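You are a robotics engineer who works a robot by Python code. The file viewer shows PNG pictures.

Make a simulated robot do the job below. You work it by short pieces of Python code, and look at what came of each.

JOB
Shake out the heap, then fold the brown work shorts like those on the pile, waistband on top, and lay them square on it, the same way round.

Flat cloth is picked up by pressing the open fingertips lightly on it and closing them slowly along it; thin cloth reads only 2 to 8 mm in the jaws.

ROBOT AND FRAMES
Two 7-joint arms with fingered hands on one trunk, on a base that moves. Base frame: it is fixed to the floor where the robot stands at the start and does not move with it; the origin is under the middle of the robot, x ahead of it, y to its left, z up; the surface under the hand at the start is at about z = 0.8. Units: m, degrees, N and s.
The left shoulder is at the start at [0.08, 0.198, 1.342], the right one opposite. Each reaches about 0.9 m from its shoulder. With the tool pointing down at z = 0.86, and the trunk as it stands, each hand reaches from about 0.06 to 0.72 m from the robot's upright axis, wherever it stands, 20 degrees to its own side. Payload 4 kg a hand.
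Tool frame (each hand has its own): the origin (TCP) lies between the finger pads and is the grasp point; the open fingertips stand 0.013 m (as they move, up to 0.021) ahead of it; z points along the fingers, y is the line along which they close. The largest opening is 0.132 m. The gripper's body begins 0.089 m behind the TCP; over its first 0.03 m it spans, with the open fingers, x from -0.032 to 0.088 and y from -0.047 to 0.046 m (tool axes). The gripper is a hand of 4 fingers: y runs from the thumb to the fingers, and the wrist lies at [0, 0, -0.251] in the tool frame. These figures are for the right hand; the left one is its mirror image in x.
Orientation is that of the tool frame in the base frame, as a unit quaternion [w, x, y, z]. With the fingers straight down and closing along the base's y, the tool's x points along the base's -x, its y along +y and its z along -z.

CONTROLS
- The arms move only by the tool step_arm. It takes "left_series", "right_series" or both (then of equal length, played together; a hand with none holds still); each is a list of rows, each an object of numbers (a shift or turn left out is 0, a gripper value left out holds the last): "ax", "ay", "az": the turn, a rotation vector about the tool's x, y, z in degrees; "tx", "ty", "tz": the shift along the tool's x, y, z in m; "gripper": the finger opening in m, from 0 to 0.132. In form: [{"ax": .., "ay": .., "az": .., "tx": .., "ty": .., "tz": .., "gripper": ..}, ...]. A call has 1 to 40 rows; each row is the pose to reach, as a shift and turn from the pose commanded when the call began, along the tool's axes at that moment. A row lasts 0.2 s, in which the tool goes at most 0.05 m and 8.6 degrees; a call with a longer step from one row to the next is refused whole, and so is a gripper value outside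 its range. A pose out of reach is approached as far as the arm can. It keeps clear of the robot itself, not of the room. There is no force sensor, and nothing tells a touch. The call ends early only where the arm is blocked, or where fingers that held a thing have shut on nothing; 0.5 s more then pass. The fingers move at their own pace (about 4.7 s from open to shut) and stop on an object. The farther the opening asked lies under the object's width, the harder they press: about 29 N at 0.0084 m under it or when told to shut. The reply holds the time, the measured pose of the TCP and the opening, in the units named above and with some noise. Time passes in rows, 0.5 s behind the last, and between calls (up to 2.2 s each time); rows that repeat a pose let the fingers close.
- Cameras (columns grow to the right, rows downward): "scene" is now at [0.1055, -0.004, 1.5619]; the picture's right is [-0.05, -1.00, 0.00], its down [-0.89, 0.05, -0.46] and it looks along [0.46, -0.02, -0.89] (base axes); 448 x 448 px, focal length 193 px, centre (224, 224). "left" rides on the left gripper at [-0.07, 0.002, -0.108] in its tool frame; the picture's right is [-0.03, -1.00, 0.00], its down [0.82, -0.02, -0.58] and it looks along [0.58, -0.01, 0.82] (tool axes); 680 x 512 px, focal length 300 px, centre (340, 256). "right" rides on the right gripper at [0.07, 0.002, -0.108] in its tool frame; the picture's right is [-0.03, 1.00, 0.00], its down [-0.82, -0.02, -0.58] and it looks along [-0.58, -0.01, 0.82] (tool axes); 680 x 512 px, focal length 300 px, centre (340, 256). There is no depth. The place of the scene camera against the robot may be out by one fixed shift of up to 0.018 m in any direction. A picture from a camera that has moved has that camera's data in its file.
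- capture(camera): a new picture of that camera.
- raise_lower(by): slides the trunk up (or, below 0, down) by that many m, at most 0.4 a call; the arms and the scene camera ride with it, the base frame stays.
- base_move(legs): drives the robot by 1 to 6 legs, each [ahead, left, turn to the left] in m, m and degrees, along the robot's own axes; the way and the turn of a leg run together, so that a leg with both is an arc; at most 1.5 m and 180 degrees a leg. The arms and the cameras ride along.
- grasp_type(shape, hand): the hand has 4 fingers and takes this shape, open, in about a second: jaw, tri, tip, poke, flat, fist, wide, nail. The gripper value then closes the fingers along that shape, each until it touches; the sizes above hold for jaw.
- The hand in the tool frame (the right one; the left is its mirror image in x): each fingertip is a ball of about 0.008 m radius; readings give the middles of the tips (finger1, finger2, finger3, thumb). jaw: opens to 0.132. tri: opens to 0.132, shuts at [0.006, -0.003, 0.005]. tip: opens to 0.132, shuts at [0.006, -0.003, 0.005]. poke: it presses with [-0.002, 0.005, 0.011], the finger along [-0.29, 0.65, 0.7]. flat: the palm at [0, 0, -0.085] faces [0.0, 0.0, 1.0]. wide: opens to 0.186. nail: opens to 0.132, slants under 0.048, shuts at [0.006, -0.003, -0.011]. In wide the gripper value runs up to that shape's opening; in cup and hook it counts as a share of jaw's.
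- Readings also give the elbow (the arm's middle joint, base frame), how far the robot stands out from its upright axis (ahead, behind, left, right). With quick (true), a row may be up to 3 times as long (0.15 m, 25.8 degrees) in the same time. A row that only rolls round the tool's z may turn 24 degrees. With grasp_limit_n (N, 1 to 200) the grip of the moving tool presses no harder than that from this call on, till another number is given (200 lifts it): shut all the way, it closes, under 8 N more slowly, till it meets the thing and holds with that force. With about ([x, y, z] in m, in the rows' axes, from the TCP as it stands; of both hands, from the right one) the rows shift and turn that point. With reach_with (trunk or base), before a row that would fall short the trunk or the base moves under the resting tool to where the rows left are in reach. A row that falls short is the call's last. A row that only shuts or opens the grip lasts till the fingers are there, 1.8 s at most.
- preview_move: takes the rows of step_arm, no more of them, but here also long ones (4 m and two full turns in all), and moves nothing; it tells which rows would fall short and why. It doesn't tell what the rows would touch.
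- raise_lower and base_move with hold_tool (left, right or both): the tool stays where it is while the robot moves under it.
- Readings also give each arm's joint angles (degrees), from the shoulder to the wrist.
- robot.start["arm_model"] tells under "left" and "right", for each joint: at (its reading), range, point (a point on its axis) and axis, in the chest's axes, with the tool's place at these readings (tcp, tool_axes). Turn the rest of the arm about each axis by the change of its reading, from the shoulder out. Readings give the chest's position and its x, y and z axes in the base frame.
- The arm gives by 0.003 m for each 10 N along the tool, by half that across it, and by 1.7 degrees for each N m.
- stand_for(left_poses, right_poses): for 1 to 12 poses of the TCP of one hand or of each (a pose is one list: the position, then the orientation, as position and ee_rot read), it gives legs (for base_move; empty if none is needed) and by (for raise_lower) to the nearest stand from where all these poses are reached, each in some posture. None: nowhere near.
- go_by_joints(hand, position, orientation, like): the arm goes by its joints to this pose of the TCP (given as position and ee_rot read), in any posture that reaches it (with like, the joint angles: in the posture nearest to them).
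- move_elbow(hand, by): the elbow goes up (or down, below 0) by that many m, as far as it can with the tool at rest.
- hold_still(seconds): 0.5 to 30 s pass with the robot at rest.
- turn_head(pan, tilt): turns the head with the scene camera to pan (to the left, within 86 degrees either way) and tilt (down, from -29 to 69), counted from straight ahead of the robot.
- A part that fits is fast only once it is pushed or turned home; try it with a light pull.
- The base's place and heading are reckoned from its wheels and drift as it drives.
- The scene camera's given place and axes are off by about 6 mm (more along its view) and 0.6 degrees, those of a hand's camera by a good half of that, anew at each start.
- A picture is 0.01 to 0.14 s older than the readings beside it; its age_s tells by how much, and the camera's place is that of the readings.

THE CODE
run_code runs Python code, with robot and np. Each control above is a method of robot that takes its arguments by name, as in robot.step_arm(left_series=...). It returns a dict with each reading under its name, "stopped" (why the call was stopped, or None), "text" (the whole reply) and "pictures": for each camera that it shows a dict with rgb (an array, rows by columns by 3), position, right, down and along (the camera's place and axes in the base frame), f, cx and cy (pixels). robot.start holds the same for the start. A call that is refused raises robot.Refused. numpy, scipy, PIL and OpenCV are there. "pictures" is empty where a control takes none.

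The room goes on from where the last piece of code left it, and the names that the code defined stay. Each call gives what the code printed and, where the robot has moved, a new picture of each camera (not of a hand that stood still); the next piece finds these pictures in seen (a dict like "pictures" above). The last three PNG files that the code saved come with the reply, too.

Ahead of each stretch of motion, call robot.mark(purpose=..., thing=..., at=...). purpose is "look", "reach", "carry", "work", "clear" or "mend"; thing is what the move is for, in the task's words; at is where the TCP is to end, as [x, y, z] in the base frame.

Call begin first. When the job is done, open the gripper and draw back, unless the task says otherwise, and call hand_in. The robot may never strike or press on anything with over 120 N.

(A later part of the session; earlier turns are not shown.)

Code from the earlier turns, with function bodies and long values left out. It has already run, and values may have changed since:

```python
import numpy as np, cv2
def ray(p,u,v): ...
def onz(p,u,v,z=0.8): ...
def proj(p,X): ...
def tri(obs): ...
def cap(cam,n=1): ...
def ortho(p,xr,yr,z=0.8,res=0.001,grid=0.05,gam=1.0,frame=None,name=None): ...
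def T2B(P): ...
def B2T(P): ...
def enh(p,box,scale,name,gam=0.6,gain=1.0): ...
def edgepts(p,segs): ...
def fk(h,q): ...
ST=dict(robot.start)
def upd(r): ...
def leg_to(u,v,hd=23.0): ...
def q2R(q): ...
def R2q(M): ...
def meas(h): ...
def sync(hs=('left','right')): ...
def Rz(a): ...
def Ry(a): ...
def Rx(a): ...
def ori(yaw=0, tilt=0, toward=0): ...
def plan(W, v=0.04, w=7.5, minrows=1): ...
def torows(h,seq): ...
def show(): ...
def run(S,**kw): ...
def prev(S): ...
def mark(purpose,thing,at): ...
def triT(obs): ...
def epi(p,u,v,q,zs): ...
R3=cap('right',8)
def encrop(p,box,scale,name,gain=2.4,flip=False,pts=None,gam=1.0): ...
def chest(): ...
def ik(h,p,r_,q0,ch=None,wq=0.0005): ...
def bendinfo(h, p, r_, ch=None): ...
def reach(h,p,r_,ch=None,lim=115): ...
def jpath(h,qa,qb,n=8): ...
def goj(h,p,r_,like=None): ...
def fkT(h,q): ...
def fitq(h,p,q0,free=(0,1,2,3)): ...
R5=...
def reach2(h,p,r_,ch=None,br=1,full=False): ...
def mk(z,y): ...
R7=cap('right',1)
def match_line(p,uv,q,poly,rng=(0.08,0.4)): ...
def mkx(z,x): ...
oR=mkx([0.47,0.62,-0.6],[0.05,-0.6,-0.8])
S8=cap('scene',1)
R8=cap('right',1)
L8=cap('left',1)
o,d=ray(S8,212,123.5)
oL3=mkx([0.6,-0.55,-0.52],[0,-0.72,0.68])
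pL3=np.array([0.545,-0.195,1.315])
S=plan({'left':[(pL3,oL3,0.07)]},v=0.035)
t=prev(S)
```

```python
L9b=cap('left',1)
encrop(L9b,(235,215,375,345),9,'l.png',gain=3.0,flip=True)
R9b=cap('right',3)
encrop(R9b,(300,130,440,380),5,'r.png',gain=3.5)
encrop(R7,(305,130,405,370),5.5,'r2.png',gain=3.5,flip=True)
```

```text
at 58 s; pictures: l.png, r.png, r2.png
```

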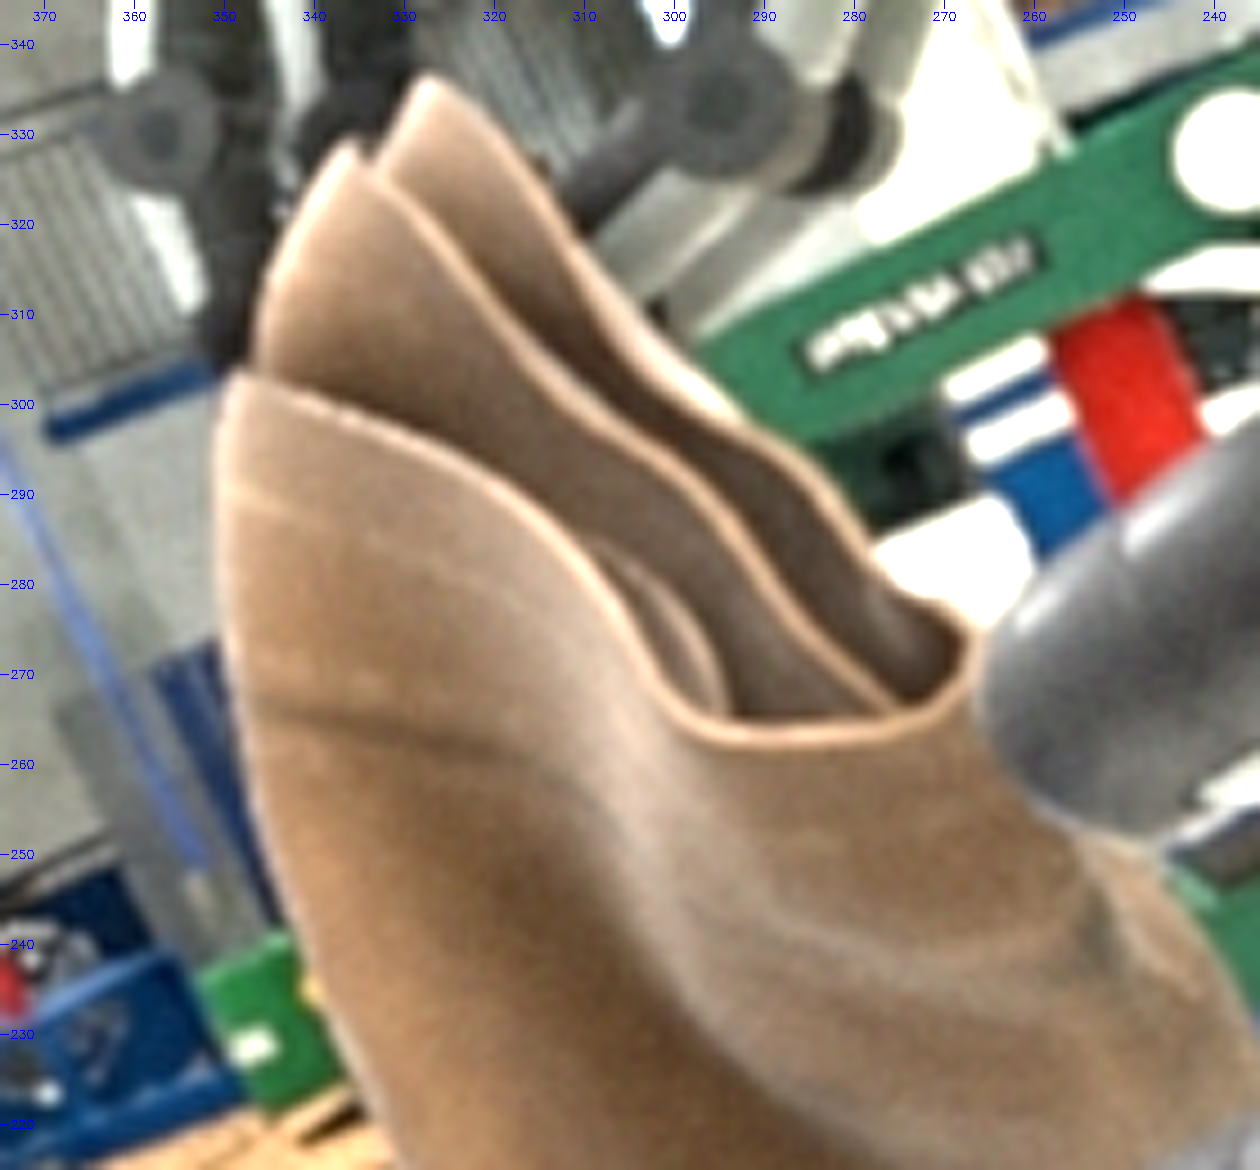

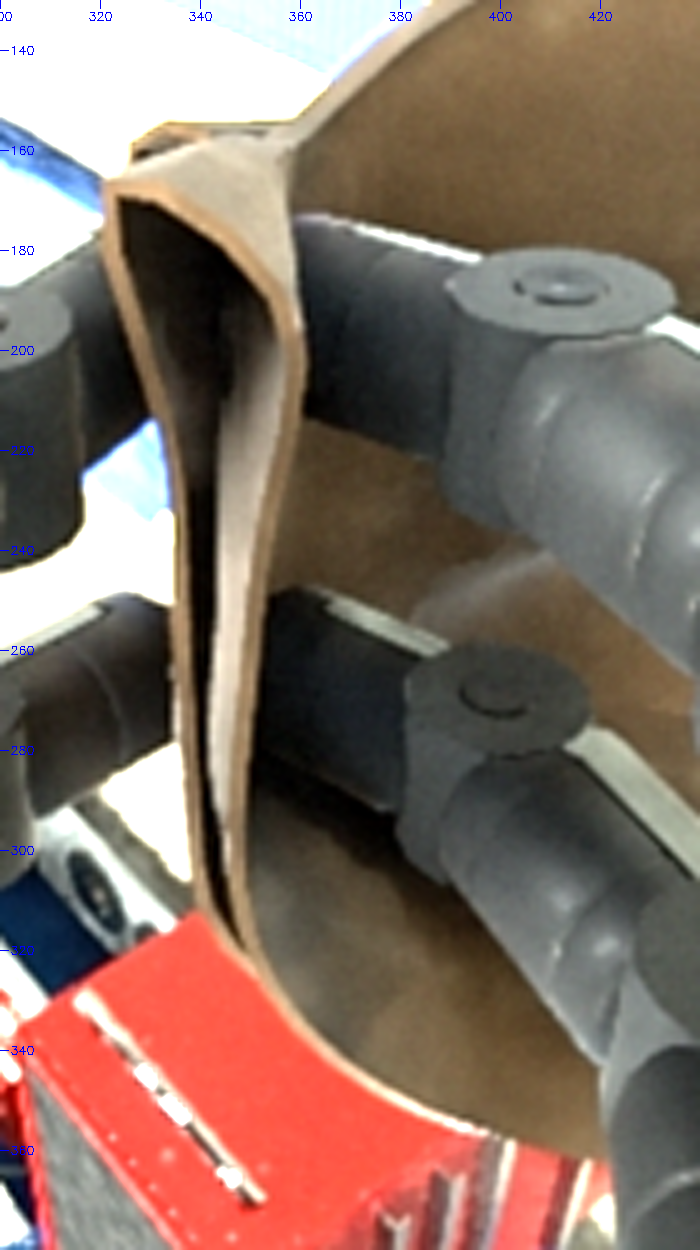

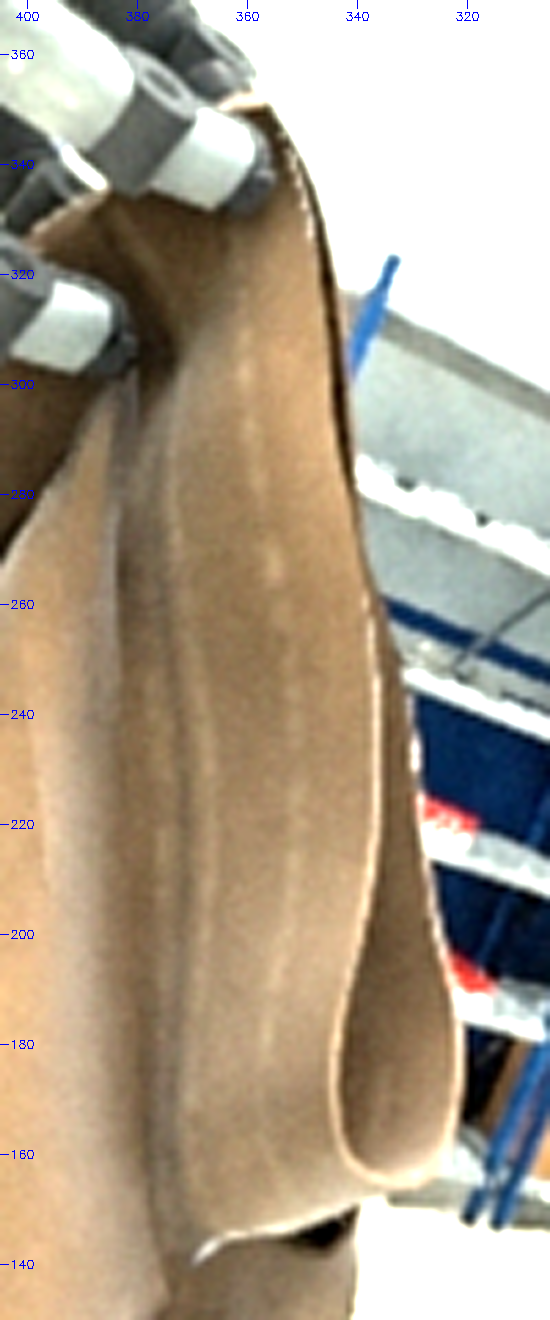

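```python
Sa=cap('scene',1); La=cap('left',1)
encrop(Sa,(200,50,270,140),13,'s.png',gain=2.6)
encrop(La,(235,215,375,345),9,'l.png',gain=3.0,flip=True)
nearS=[(262,59.5),(256,59.5),(251,62),(246,69),(240,78),(234,87),(229,97),(224,107),(218,117),(214,123.5),(211,124)]
for uv in [(327,336),(316,325),(308,312),(298,300),(286,293),(277,281),(267,272)]: print('A outer',uv,match_line(La,uv,Sa,nearS))
farS=[(250,61),(246,63),(242,68),(238,76),(234,86)]
for uv in [(336,328),(326,318),(317,307),(300,294)]: print('A inner',uv,match_line(La,uv,Sa,farS))
bS=[(232,90),(227,98),(222,105),(214,113),(211,120),(210.5,124)]
for uv in [(296,263),(304,275),(315,288),(330,297),(348,303)]: print('B outer',uv,match_line(La,uv,Sa,bS))
```

```text
A outer (327, 336) (array([ 0.5926, -0.3828,  1.3864]), np.float64(0.0))
A outer (316, 325) (array([ 0.5731, -0.3459,  1.365 ]), np.float64(0.1))
A outer (308, 312) (array([ 0.5671, -0.3336,  1.3498]), np.float64(0.0))
A outer (298, 300) (array([ 0.5602, -0.3241,  1.3362]), np.float64(0.0))
A outer (286, 293) (array([ 0.5507, -0.3153,  1.3265]), np.float64(0.0))
A outer (277, 281) (array([ 0.5454, -0.3062,  1.3153]), np.float64(0.1))
A outer (267, 272) (array([ 0.5391, -0.298 ,  1.3068]), np.float64(0.0))
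A inner (336, 328) (array([ 0.5953, -0.3588,  1.3794]), np.float64(0.0))
A inner (326, 318) (array([ 0.5844, -0.3447,  1.3639]), np.float64(0.0))
A inner (317, 307) (array([ 0.5788, -0.3389,  1.3503]), np.float64(1.0))
A inner (300, 294) (array([ 0.572 , -0.3456,  1.3332]), np.float64(12.8))
B outer (296, 263) (array([ 0.5617, -0.2966,  1.3094]), np.float64(0.0))
B outer (304, 275) (array([ 0.5695, -0.3116,  1.3198]), np.float64(0.0))
B outer (315, 288) (array([ 0.5804, -0.3281,  1.3338]), np.float64(0.1))
B outer (330, 297) (array([ 0.5913, -0.3316,  1.3473]), np.float64(5.3))
B outer (348, 303) (array([ 0.6004, -0.3226,  1.3588]), np.float64(15.6))
at 58 s; pictures: s.png, l.png
```

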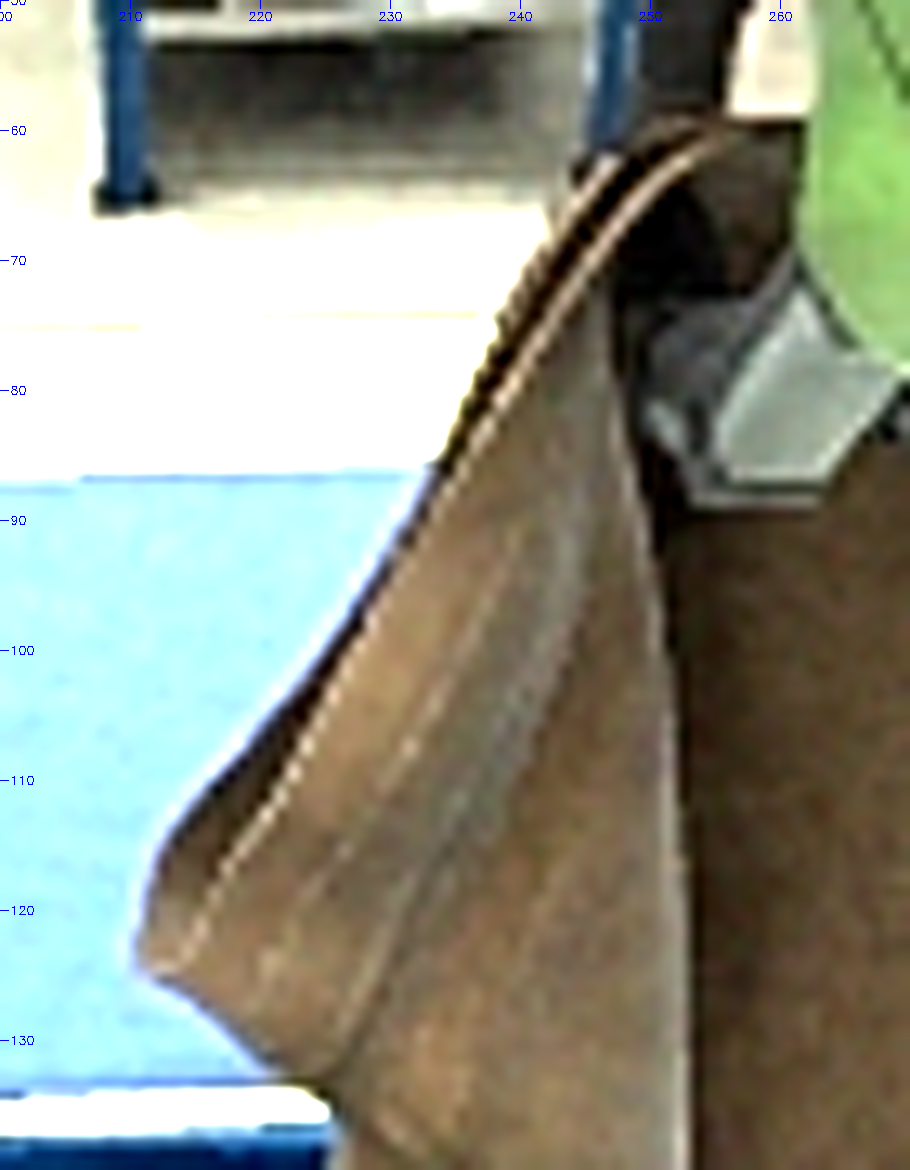

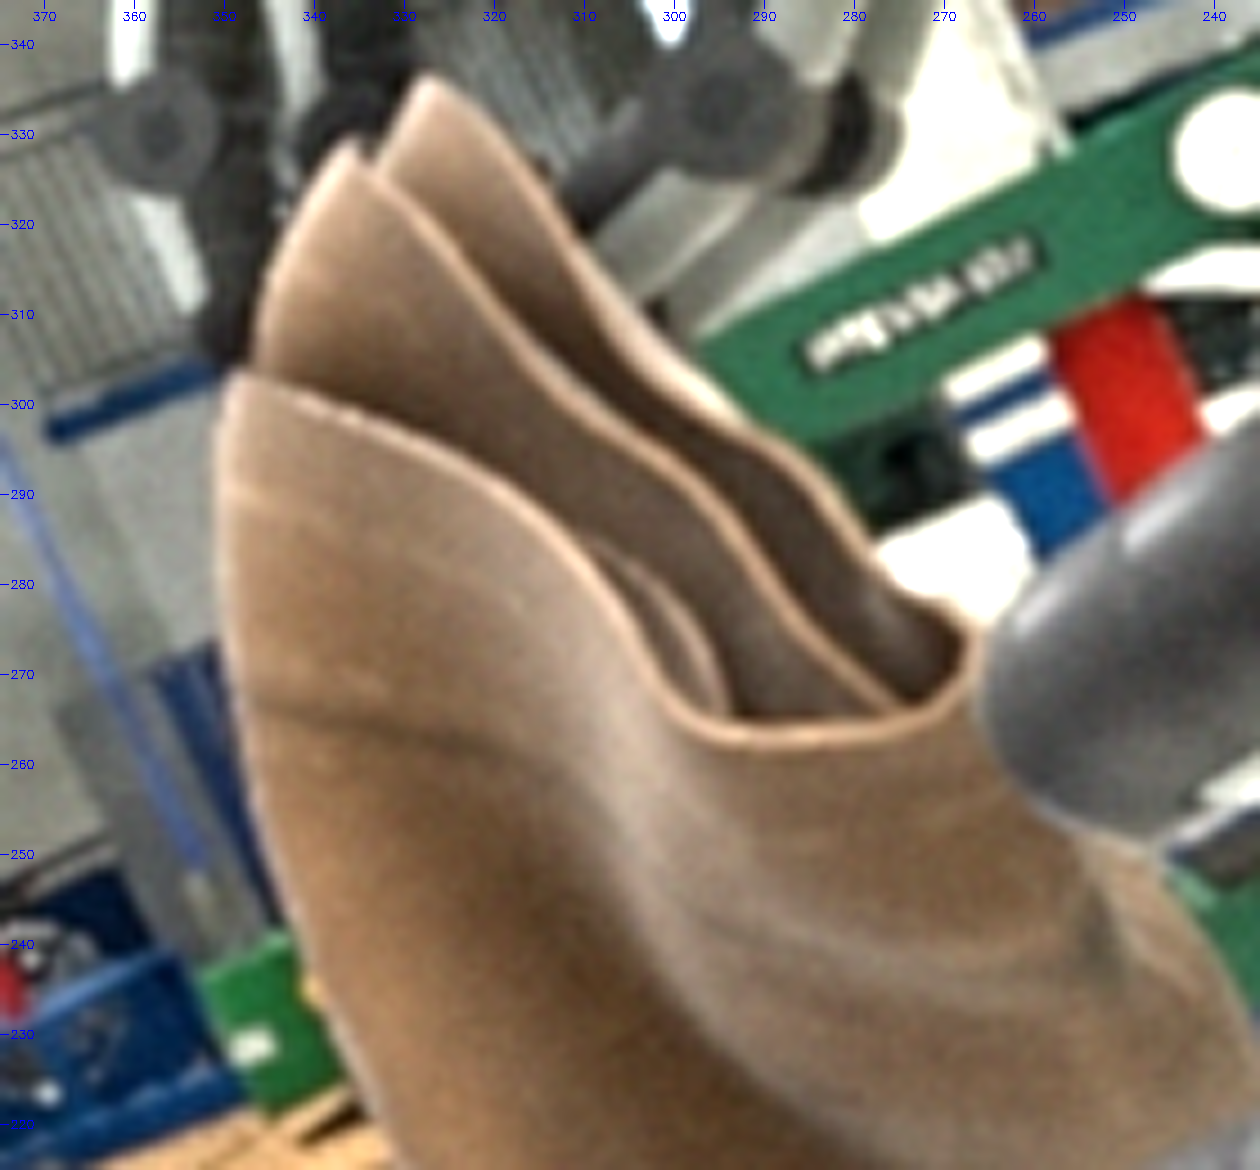

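```python
oL4=mk([0.62,-0.6,-0.48],[-0.86,-0.41,0.2]); print(np.round(oL4,2))
tipc=np.array([0.561,-0.326,1.304]); gL=tipc-0.005*oL4[:,2]; pre=gL-0.045*np.array([0.35,-0.75,-0.56])
print(reach2('left',pre,oL4,full=True),reach2('left',gL,oL4,full=True))
S=plan({'left':[(pre,oL4,0.055),(gL,oL4,0.055)]},v=[0.03,0.02]); t=prev(S); print(len(S['left']),t)
if t.startswith('every'):
    mark('mend','centre fold of the waistband',gL)
    r=run(S); show()
```

```text
[[ 0.36 -0.69  0.63]
 [-0.33 -0.72 -0.61]
 [ 0.87  0.01 -0.49]]
{'m': np.float64(13.9), 'q': [-10.0, -4.0, 76.0, 101.0, 150.0, 150.0], 'elbz': np.float64(1.15), 'd': np.float64(0.258)} {'m': np.float64(17.9), 'q': [-17.0, 3.0, 62.0, 107.0, 146.0, 146.0], 'elbz': np.float64(1.13), 'd': np.float64(0.27)}
7 every row is in reach
left fingertips at the last pose, as now bent (base frame): [[0.618, -0.117, 1.29], [0.634, -0.124, 1.321], [0.665, -0.043, 1.32], [0.648, -0.037, 1.289]]
left [ 0.5564 -0.3208  1.3067] err [-0.0015  0.0022  0.0003] z [ 0.63 -0.61 -0.49] y [-0.69 -0.72  0.01] w 0.0551 q [-16.6, 5.6, 58.6, 109.7, 143.8, 150.0, 26.1] elb [ 0.33 -0.15  1.13]
right [ 0.6183 -0.3986  1.371 ] err [-0.0017  0.0014  0.001 ] z [ 0.79  0.1  -0.6 ] y [-0.61 -0.   -0.79] w 0.0 q [-14.4, 5.9, 92.9, 70.0, 106.5, 156.5, -61.8] elb [ 0.32 -0.45  1.23]
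t 60.4 chest [ 0.077 -0.29   1.338] stopped None
at 61 s; pictures: scene, left
```

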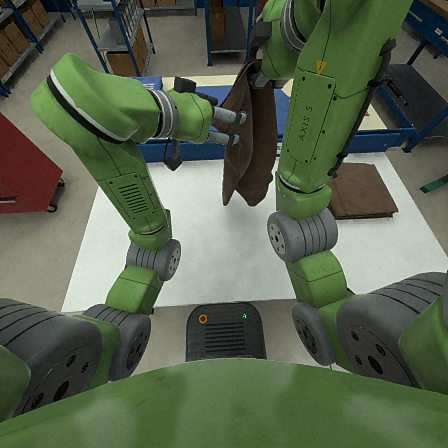

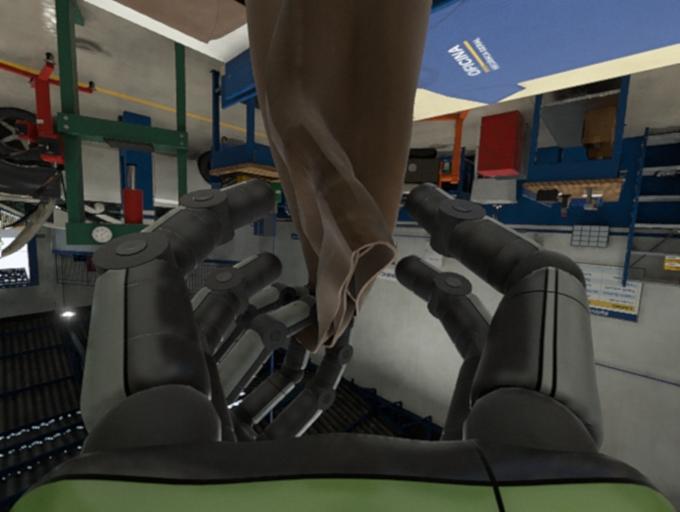

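```python
r=run({'left':[(gL,oL4,0.0)]*2}); show(); print(ST['left_fingertips'])
Lb=cap('left',2); encrop(Lb,(260,130,440,370),5,'l.png',gain=3.0,flip=True)
Rb=cap('right',2); encrop(Rb,(290,120,460,380),4.5,'r.png',gain=3.5)
```

```text
left [ 0.5561 -0.3207  1.3068] err [-0.0018  0.0023  0.0004] z [ 0.63 -0.61 -0.49] y [-0.69 -0.72  0.01] w 0.0 q [-16.6, 5.5, 58.7, 109.7, 143.8, 150.0, 26.1] elb [ 0.33 -0.15  1.13]
right [ 0.618  -0.3985  1.3711] err [-0.002   0.0015  0.0011] z [ 0.79  0.1  -0.6 ] y [-0.61 -0.   -0.79] w 0.0 q [-14.4, 5.9, 92.9, 70.0, 106.5, 156.5, -61.8] elb [ 0.32 -0.45  1.23]
t 63.7 chest [ 0.076 -0.29   1.338] stopped None
[[-0.0178, 0.0135, 0.0058], [0.0179, 0.0111, 0.0058], [0.0177, -0.0059, 0.0069], [-0.0184, -0.003, 0.0059]]
at 64 s; pictures: scene, left, l.png, r.png
```

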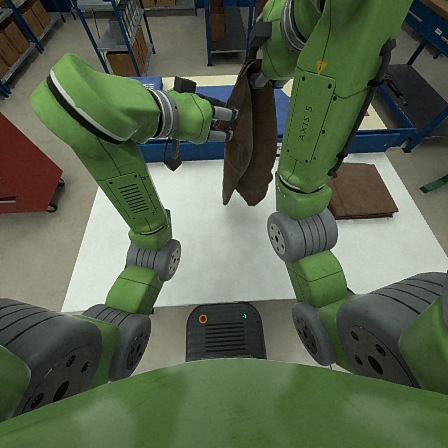

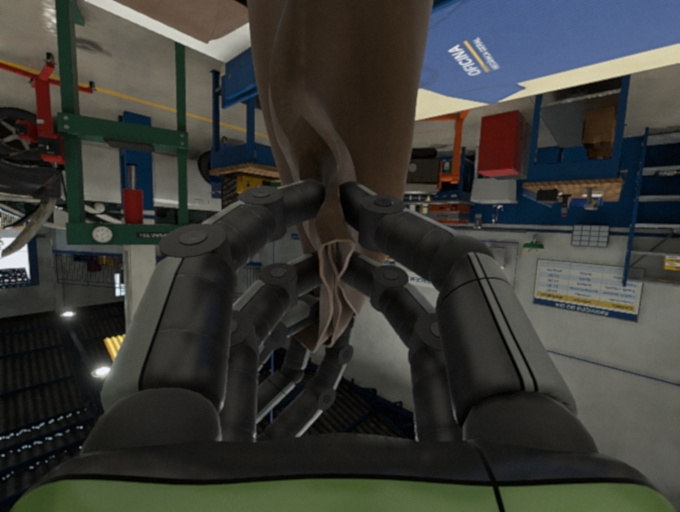

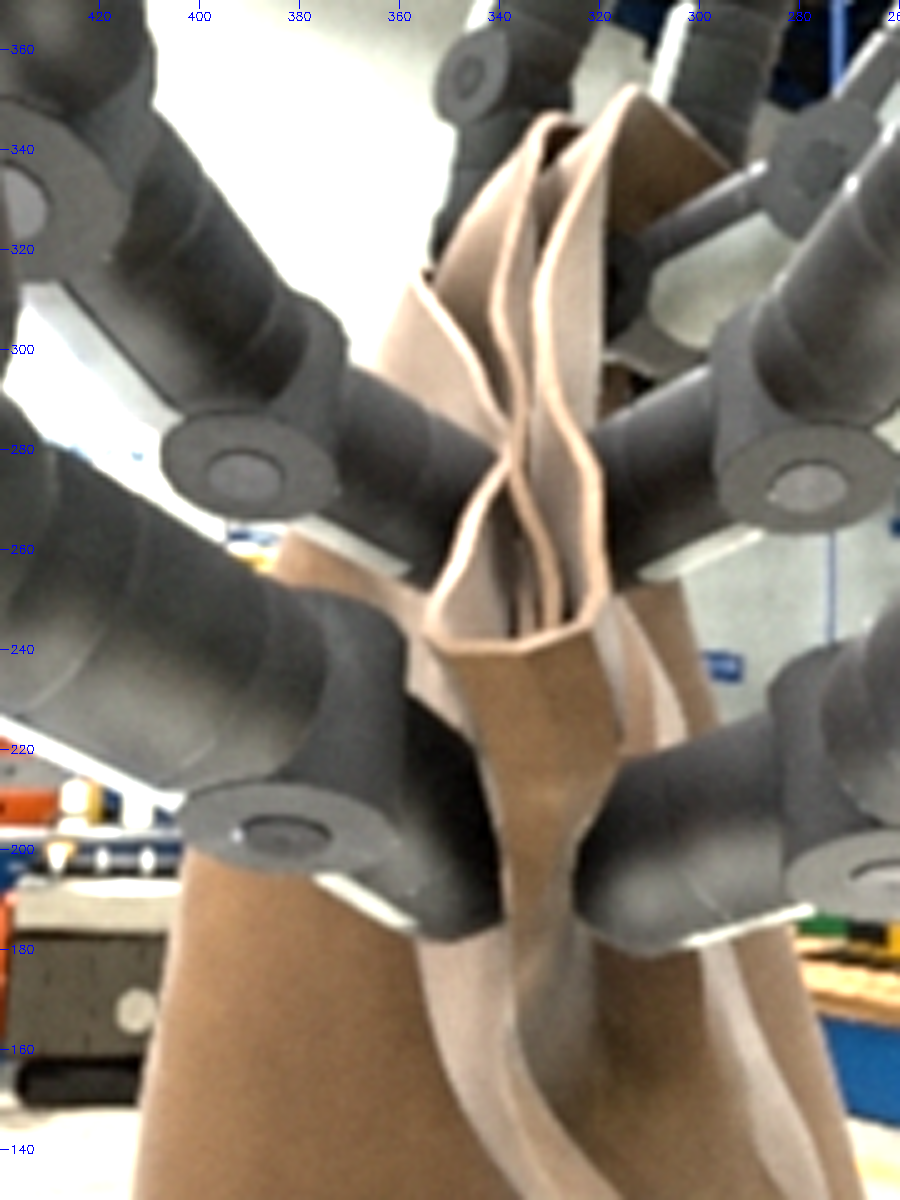

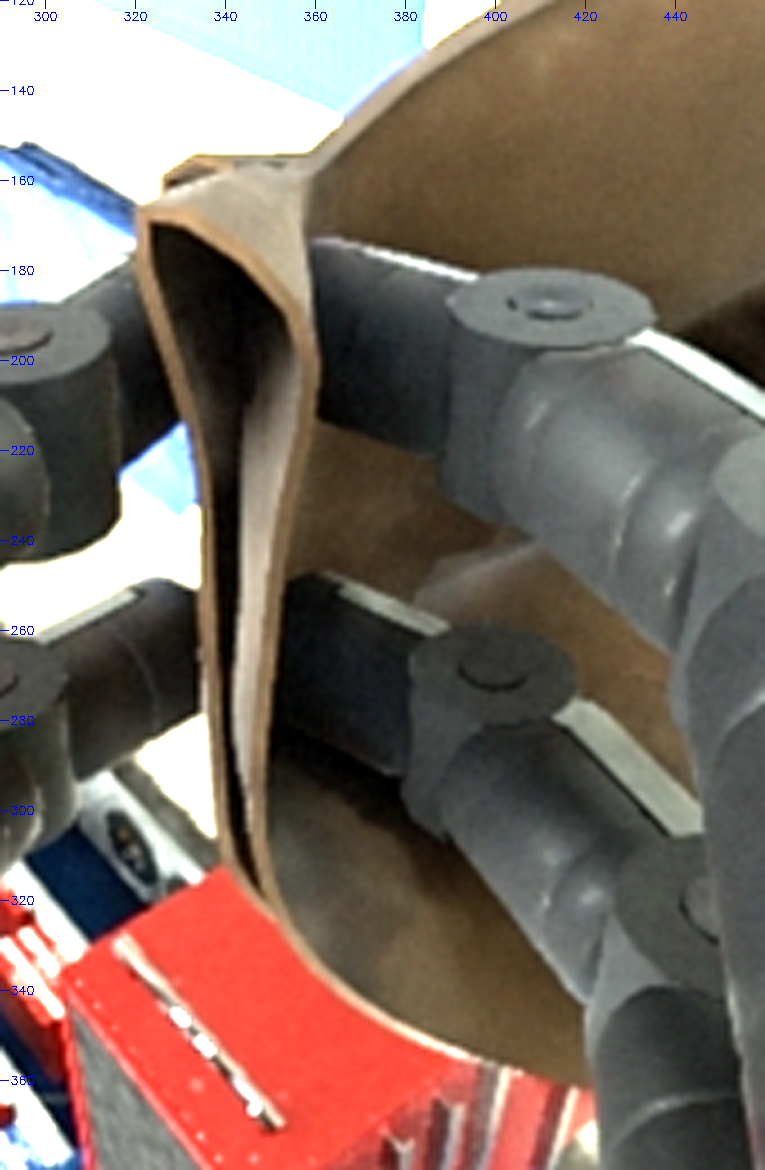

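```python
oL5=mkx([0.83,-0.42,-0.36],[0.05,-0.68,0.72]); pL5=np.array([0.605,-0.25,1.385]); pR5=np.array([0.642,-0.325,1.297])
S=plan({'left':[([0.585,-0.27,1.35],mkx([0.74,-0.52,-0.42],[0.2,-0.52,0.8]),None),(pL5,oL5,None)],
        'right':[([0.635,-0.378,1.335],mkx([0.66,0.37,-0.62],[0,-0.88,-0.45]),None),(pR5,oR,None)]},v=0.025)
print([round(np.linalg.norm(a[0]-b[0]),3) for a,b in zip(S['left'],S['right'])])
t=prev(S); print(len(S['left']),t)
if t.startswith('every'):
    mark('mend','waistband corner caught in the right pinch',pR5)
    r=run(S); show()
    Rb=cap('right',1); encrop(Rb,(250,60,480,400),3.2,'r.png',gain=3.2,flip=True)
```

```text
[np.float64(0.118), np.float64(0.119), np.float64(0.119), np.float64(0.12), np.float64(0.12), np.float64(0.119), np.float64(0.121)]
7 every row is in reach
left fingertips at the last pose, as now bent (base frame): [[0.65, 0.007, 1.363], [0.659, -0.013, 1.391], [0.665, 0.0, 1.4], [0.654, 0.021, 1.372]]
right fingertips at the last pose, as now bent (base frame): [[0.713, -0.055, 1.278], [0.705, -0.032, 1.305], [0.72, -0.031, 1.31], [0.727, -0.055, 1.283]]
left [ 0.6058 -0.2486  1.3809] err [ 0.0008  0.0014 -0.0041] z [ 0.83 -0.42 -0.37] y [-0.56 -0.62 -0.55] w 0.0 q [-11.5, 8.5, 69.0, 100.6, 139.1, 141.7, -2.1] elb [ 0.35 -0.13  1.17]
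right [ 0.6379 -0.3233  1.3028] err [-0.0041  0.0017  0.0058] z [ 0.48  0.63 -0.6 ] y [-0.88  0.35 -0.33] w 0.0 q [-1.5, 19.9, 57.3, 84.1, 159.6, 152.3, -14.4] elb [ 0.38 -0.48  1.18]
t 65.7 chest [ 0.077 -0.29   1.339] stopped None
at 66 s; pictures: scene, right, left, r.png
```

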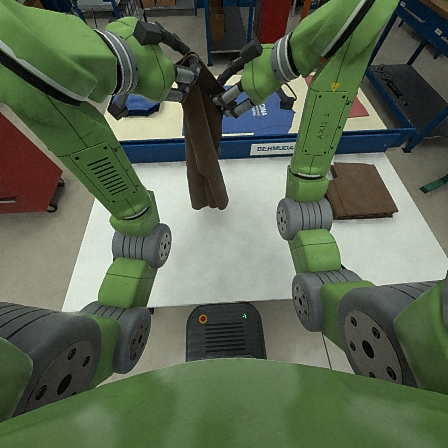

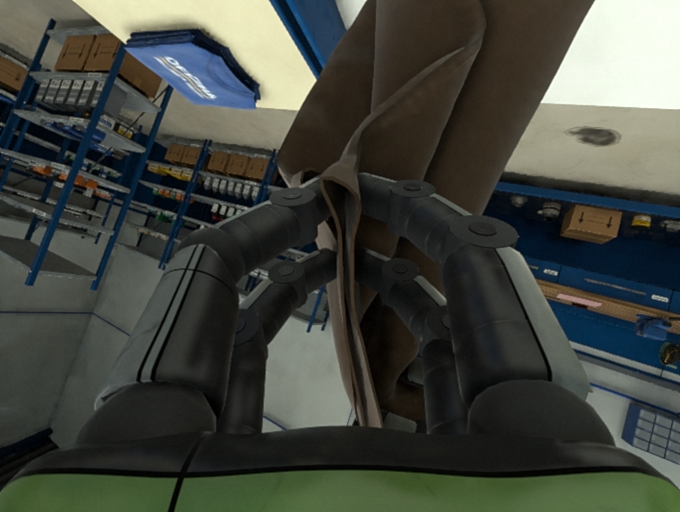

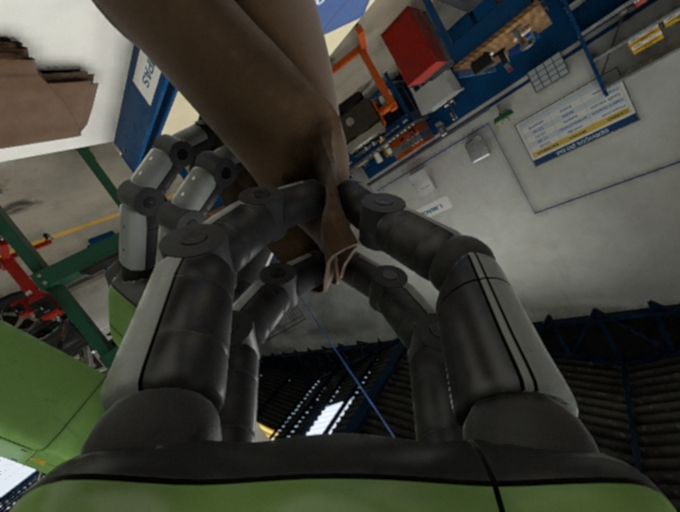

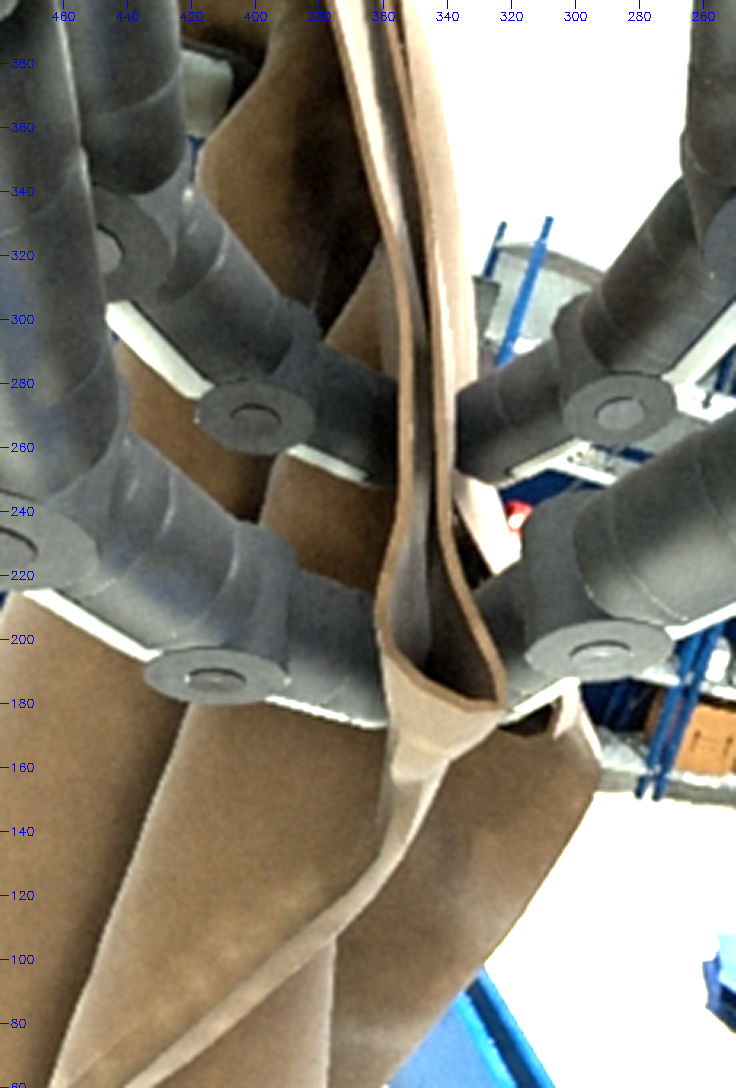

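```python
pR6=np.array([0.612,-0.331,1.312]); oR6=Rz(-18)@oR
S=plan({'right':[(pR6,oR6,None)]},v=0.015); t=prev(S); print(len(S['right']),t)
if t.startswith('every'):
    mark('mend','waistband corner caught in the right pinch',pR6)
    r=run(S); show()
    Rb=cap('right',1); encrop(Rb,(230,60,460,400),3.2,'r.png',gain=3.2,flip=True)
```

```text
3 every row is in reach
right fingertips at the last pose, as now bent (base frame): [[0.685, -0.071, 1.293], [0.685, -0.046, 1.32], [0.699, -0.051, 1.325], [0.699, -0.075, 1.298]]
left [ 0.6027 -0.2471  1.3851] err [-0.0023  0.0029  0.0001] z [ 0.83 -0.42 -0.36] y [-0.55 -0.63 -0.55] w 0.0 q [-11.2, 8.7, 68.9, 101.0, 139.6, 141.6, -1.6] elb [ 0.35 -0.13  1.17]
right [ 0.6095 -0.3292  1.3133] err [-0.0025  0.0018  0.0013] z [ 0.65  0.45 -0.61] y [-0.72  0.61 -0.33] w 0.0 q [-9.3, 8.1, 70.9, 88.9, 134.3, 157.7, -8.6] elb [ 0.34 -0.46  1.18]
t 69.6 chest [ 0.076 -0.29   1.339] stopped None
at 70 s; pictures: scene, right, left, r.png
```

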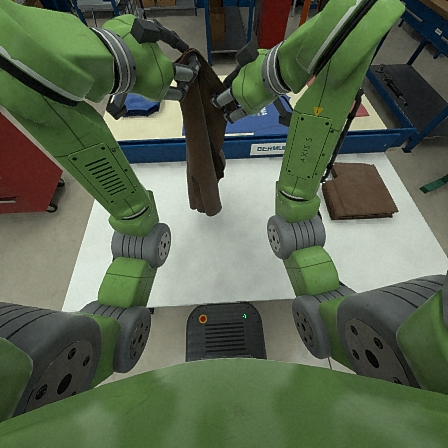

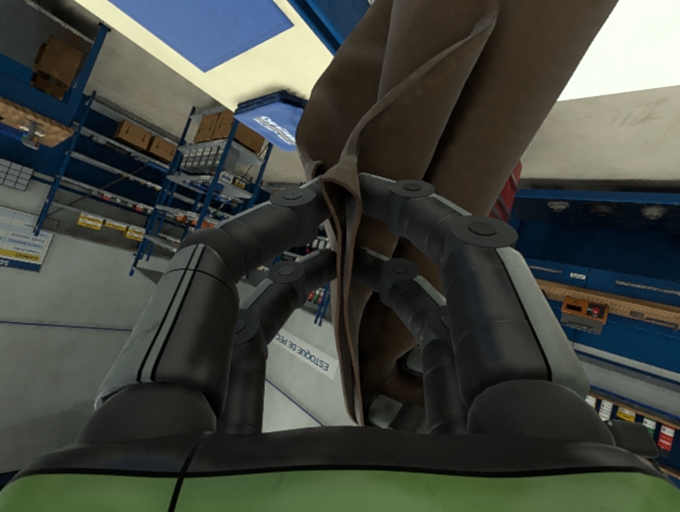

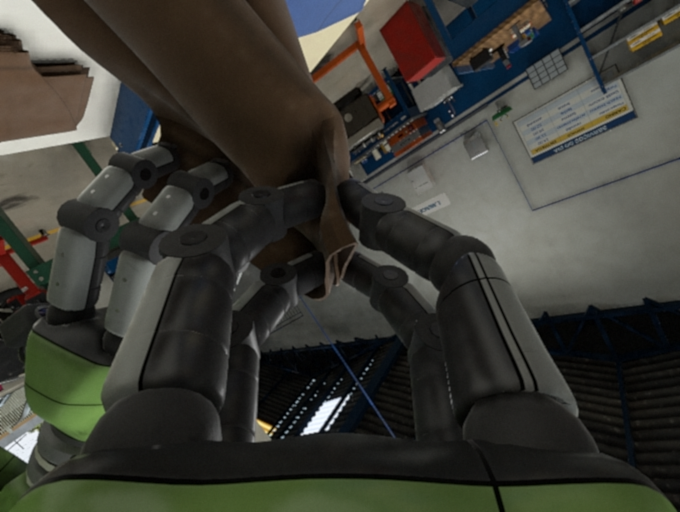

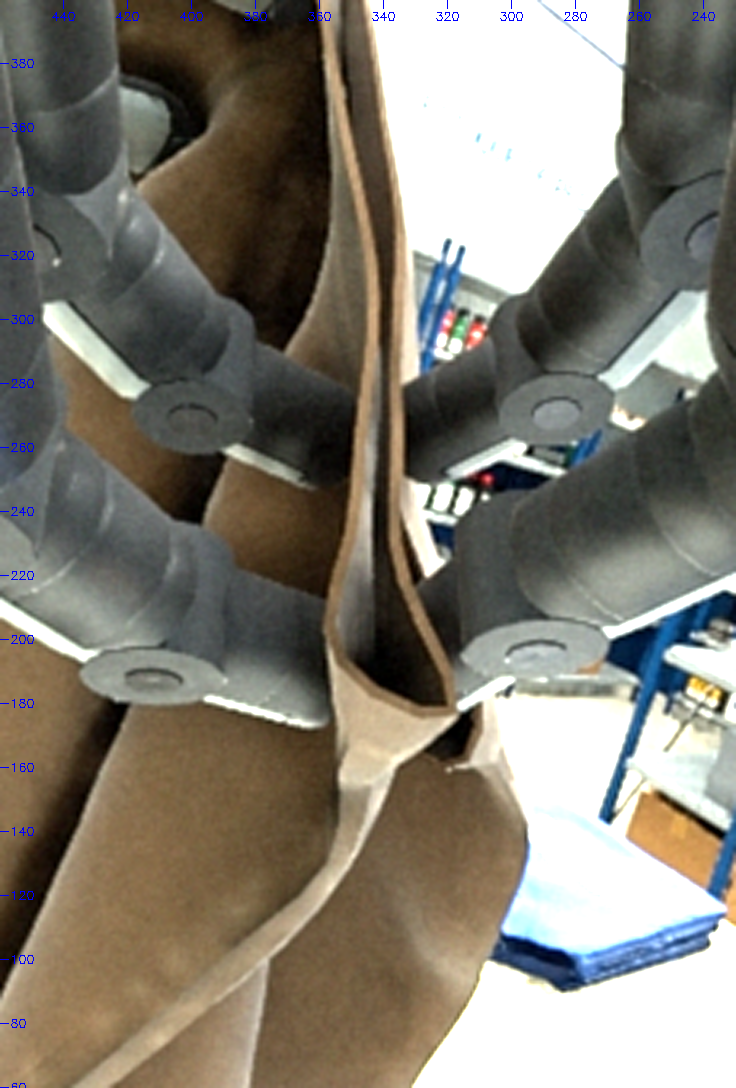

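```python
mark('mend','waistband corner caught in the right pinch',pR6)
r=run({'right':[(pR6,oR6,0.04)]}); show()
Rb=cap('right',1); encrop(Rb,(230,60,460,400),3.2,'r.png',gain=3.2,flip=True)
Sb=cap('scene',1); encrop(Sb,(165,30,265,160),9,'s.png',gain=2.6)
```

```text
left [ 0.6033 -0.2474  1.3855] err [-0.0017  0.0026  0.0005] z [ 0.83 -0.42 -0.36] y [-0.55 -0.63 -0.55] w 0.0 q [-11.2, 8.8, 69.0, 101.0, 139.6, 141.6, -1.5] elb [ 0.35 -0.13  1.17]
right [ 0.6095 -0.3292  1.3133] err [-0.0025  0.0018  0.0013] z [ 0.65  0.45 -0.61] y [-0.72  0.61 -0.33] w 0.0319 q [-9.5, 7.9, 71.3, 88.7, 133.9, 157.8, -8.8] elb [ 0.34 -0.46  1.18]
t 71.4 chest [ 0.077 -0.29   1.339] stopped None
at 72 s; pictures: scene, right, r.png, s.png
```

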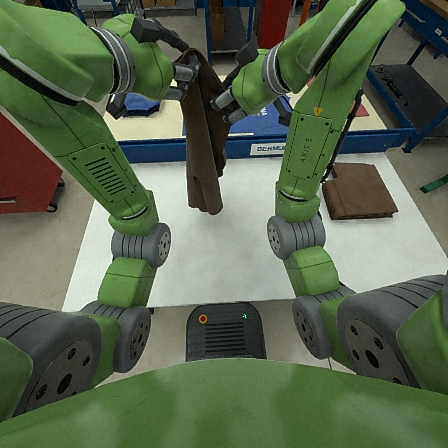

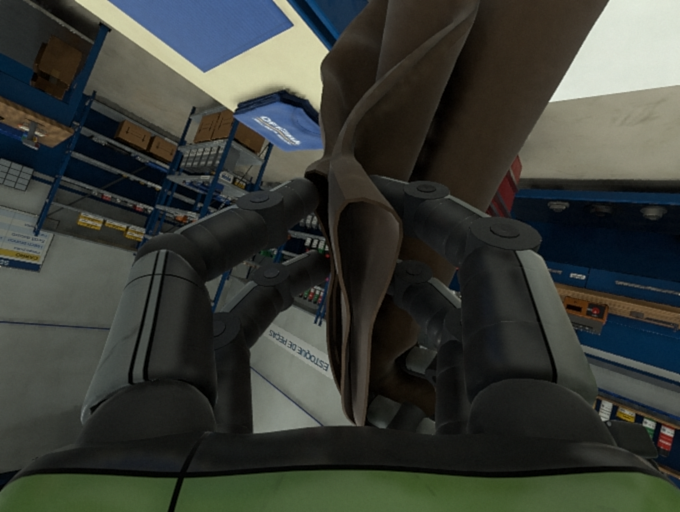

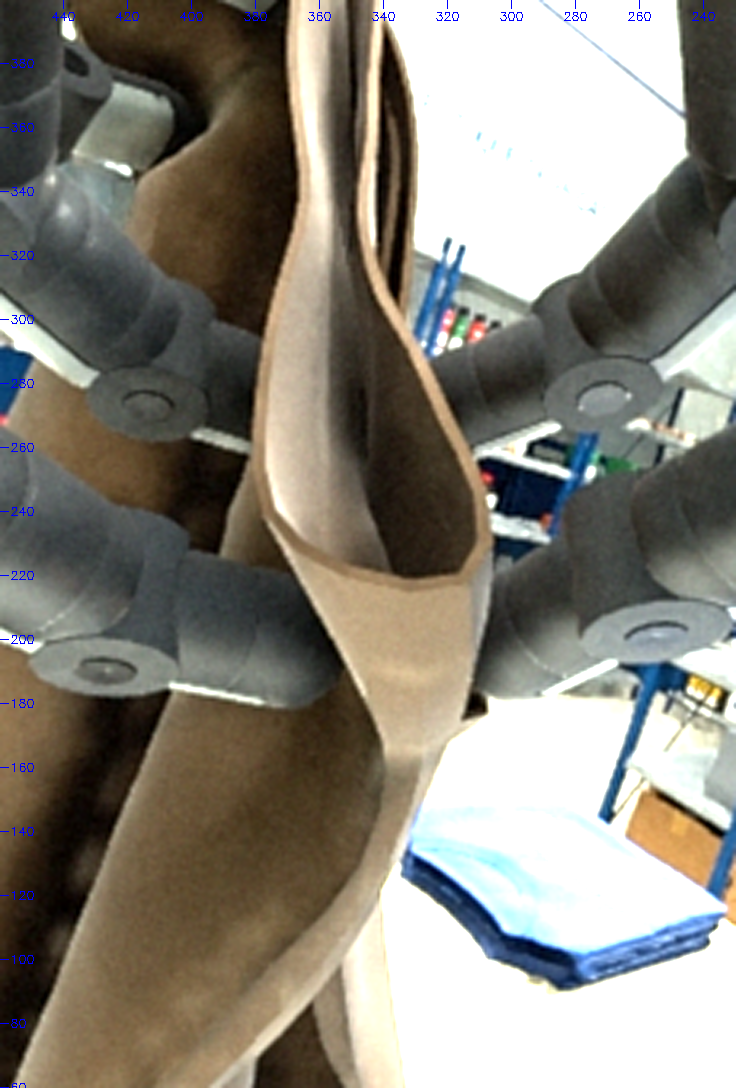

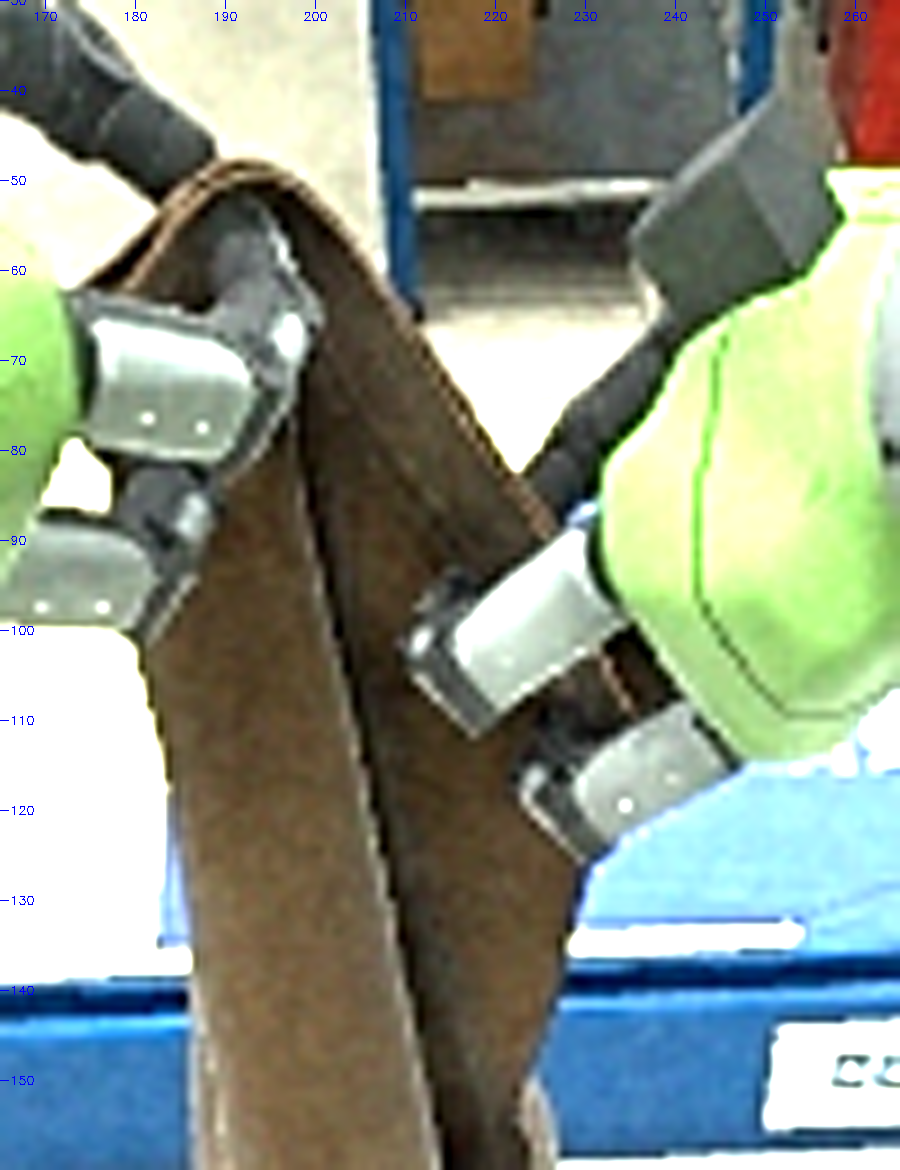

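```python
Rb=cap('right',1); Sb=cap('scene',1); Lb=cap('left',1)
encrop(Rb,(290,130,430,430),4,'r.png',gain=3.2,flip=True)
pm,om=meas('right')
edge=[(200,52),(210,66),(222,83),(229,96),(235,109),(240,119)]
for uv in [(368,330),(375,300),(392,260),(400,235),(385,210),(360,204),(345,212)]:
    X,e=match_line(Rb,uv,Sb,edge,rng=(0.04,0.25)); print(uv,X,e,'tool',np.round(om.T@(X-pm),3))
```

```text
(368, 330) [ 0.588  -0.3228  1.3428] 0.0 tool [-0.021  0.01  -0.029]
(375, 300) [ 0.5837 -0.3308  1.3306] 0.0 tool [-0.006  0.012 -0.028]
(392, 260) [ 0.5763 -0.3394  1.3161] 0.0 tool [ 0.012  0.017 -0.028]
(400, 235) [ 0.5733 -0.344   1.3085] 0.0 tool [ 0.021  0.019 -0.027]
(385, 210) [ 0.5802 -0.3462  1.3015] 0.0 tool [ 0.026  0.015 -0.02 ]
(360, 204) [ 0.5929 -0.3445  1.2996] 0.0 tool [ 0.024  0.007 -0.009]
(345, 212) [ 0.6017 -0.3415  1.3022] 0.0 tool [ 0.018  0.002 -0.004]
at 74 s; pictures: r.png
```

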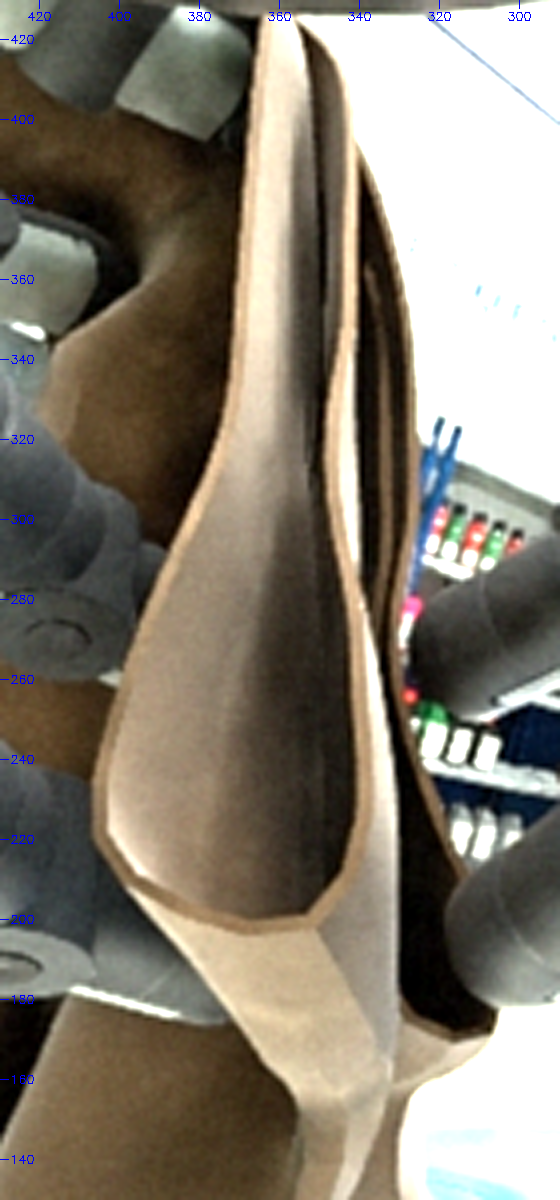

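```python
pR7=pR6+oR6@np.array([0.004,0.007,-0.021])
S=plan({'right':[(pR7,oR6,0.04)]},v=0.012); t=prev(S); print(len(S['right']),t)
if t.startswith('every'):
    mark('mend','right corner of the waistband',pR7)
    r=run(S); show()
    Rc_=cap('right',1); Sc=cap('scene',1); encrop(Rc_,(270,110,430,400),4,'r.png',gain=3.2,flip=True)
    encrop(Sc,(185,40,265,140),11,'s.png',gain=2.6)
```

```text
2 every row is in reach
right fingertips at the last pose, as now bent (base frame): [[0.665, -0.085, 1.3], [0.663, -0.06, 1.326], [0.69, -0.069, 1.336], [0.694, -0.093, 1.31]]
left [ 0.6039 -0.2474  1.385 ] err [-0.0011  0.0026  0.    ] z [ 0.83 -0.42 -0.36] y [-0.55 -0.63 -0.55] w 0.0 q [-11.2, 8.6, 67.1, 102.9, 139.9, 141.3, -1.3] elb [ 0.35 -0.13  1.17]
right [ 0.5906 -0.3373  1.3207] err [-0.0018  0.0016  0.001 ] z [ 0.65  0.45 -0.61] y [-0.72  0.61 -0.33] w 0.0181 q [-8.5, 1.7, 78.3, 88.3, 133.7, 159.2, -10.1] elb [ 0.33 -0.46  1.18]
t 74.5 chest [ 0.077 -0.29   1.345] stopped None
at 75 s; pictures: scene, right, r.png, s.png
```

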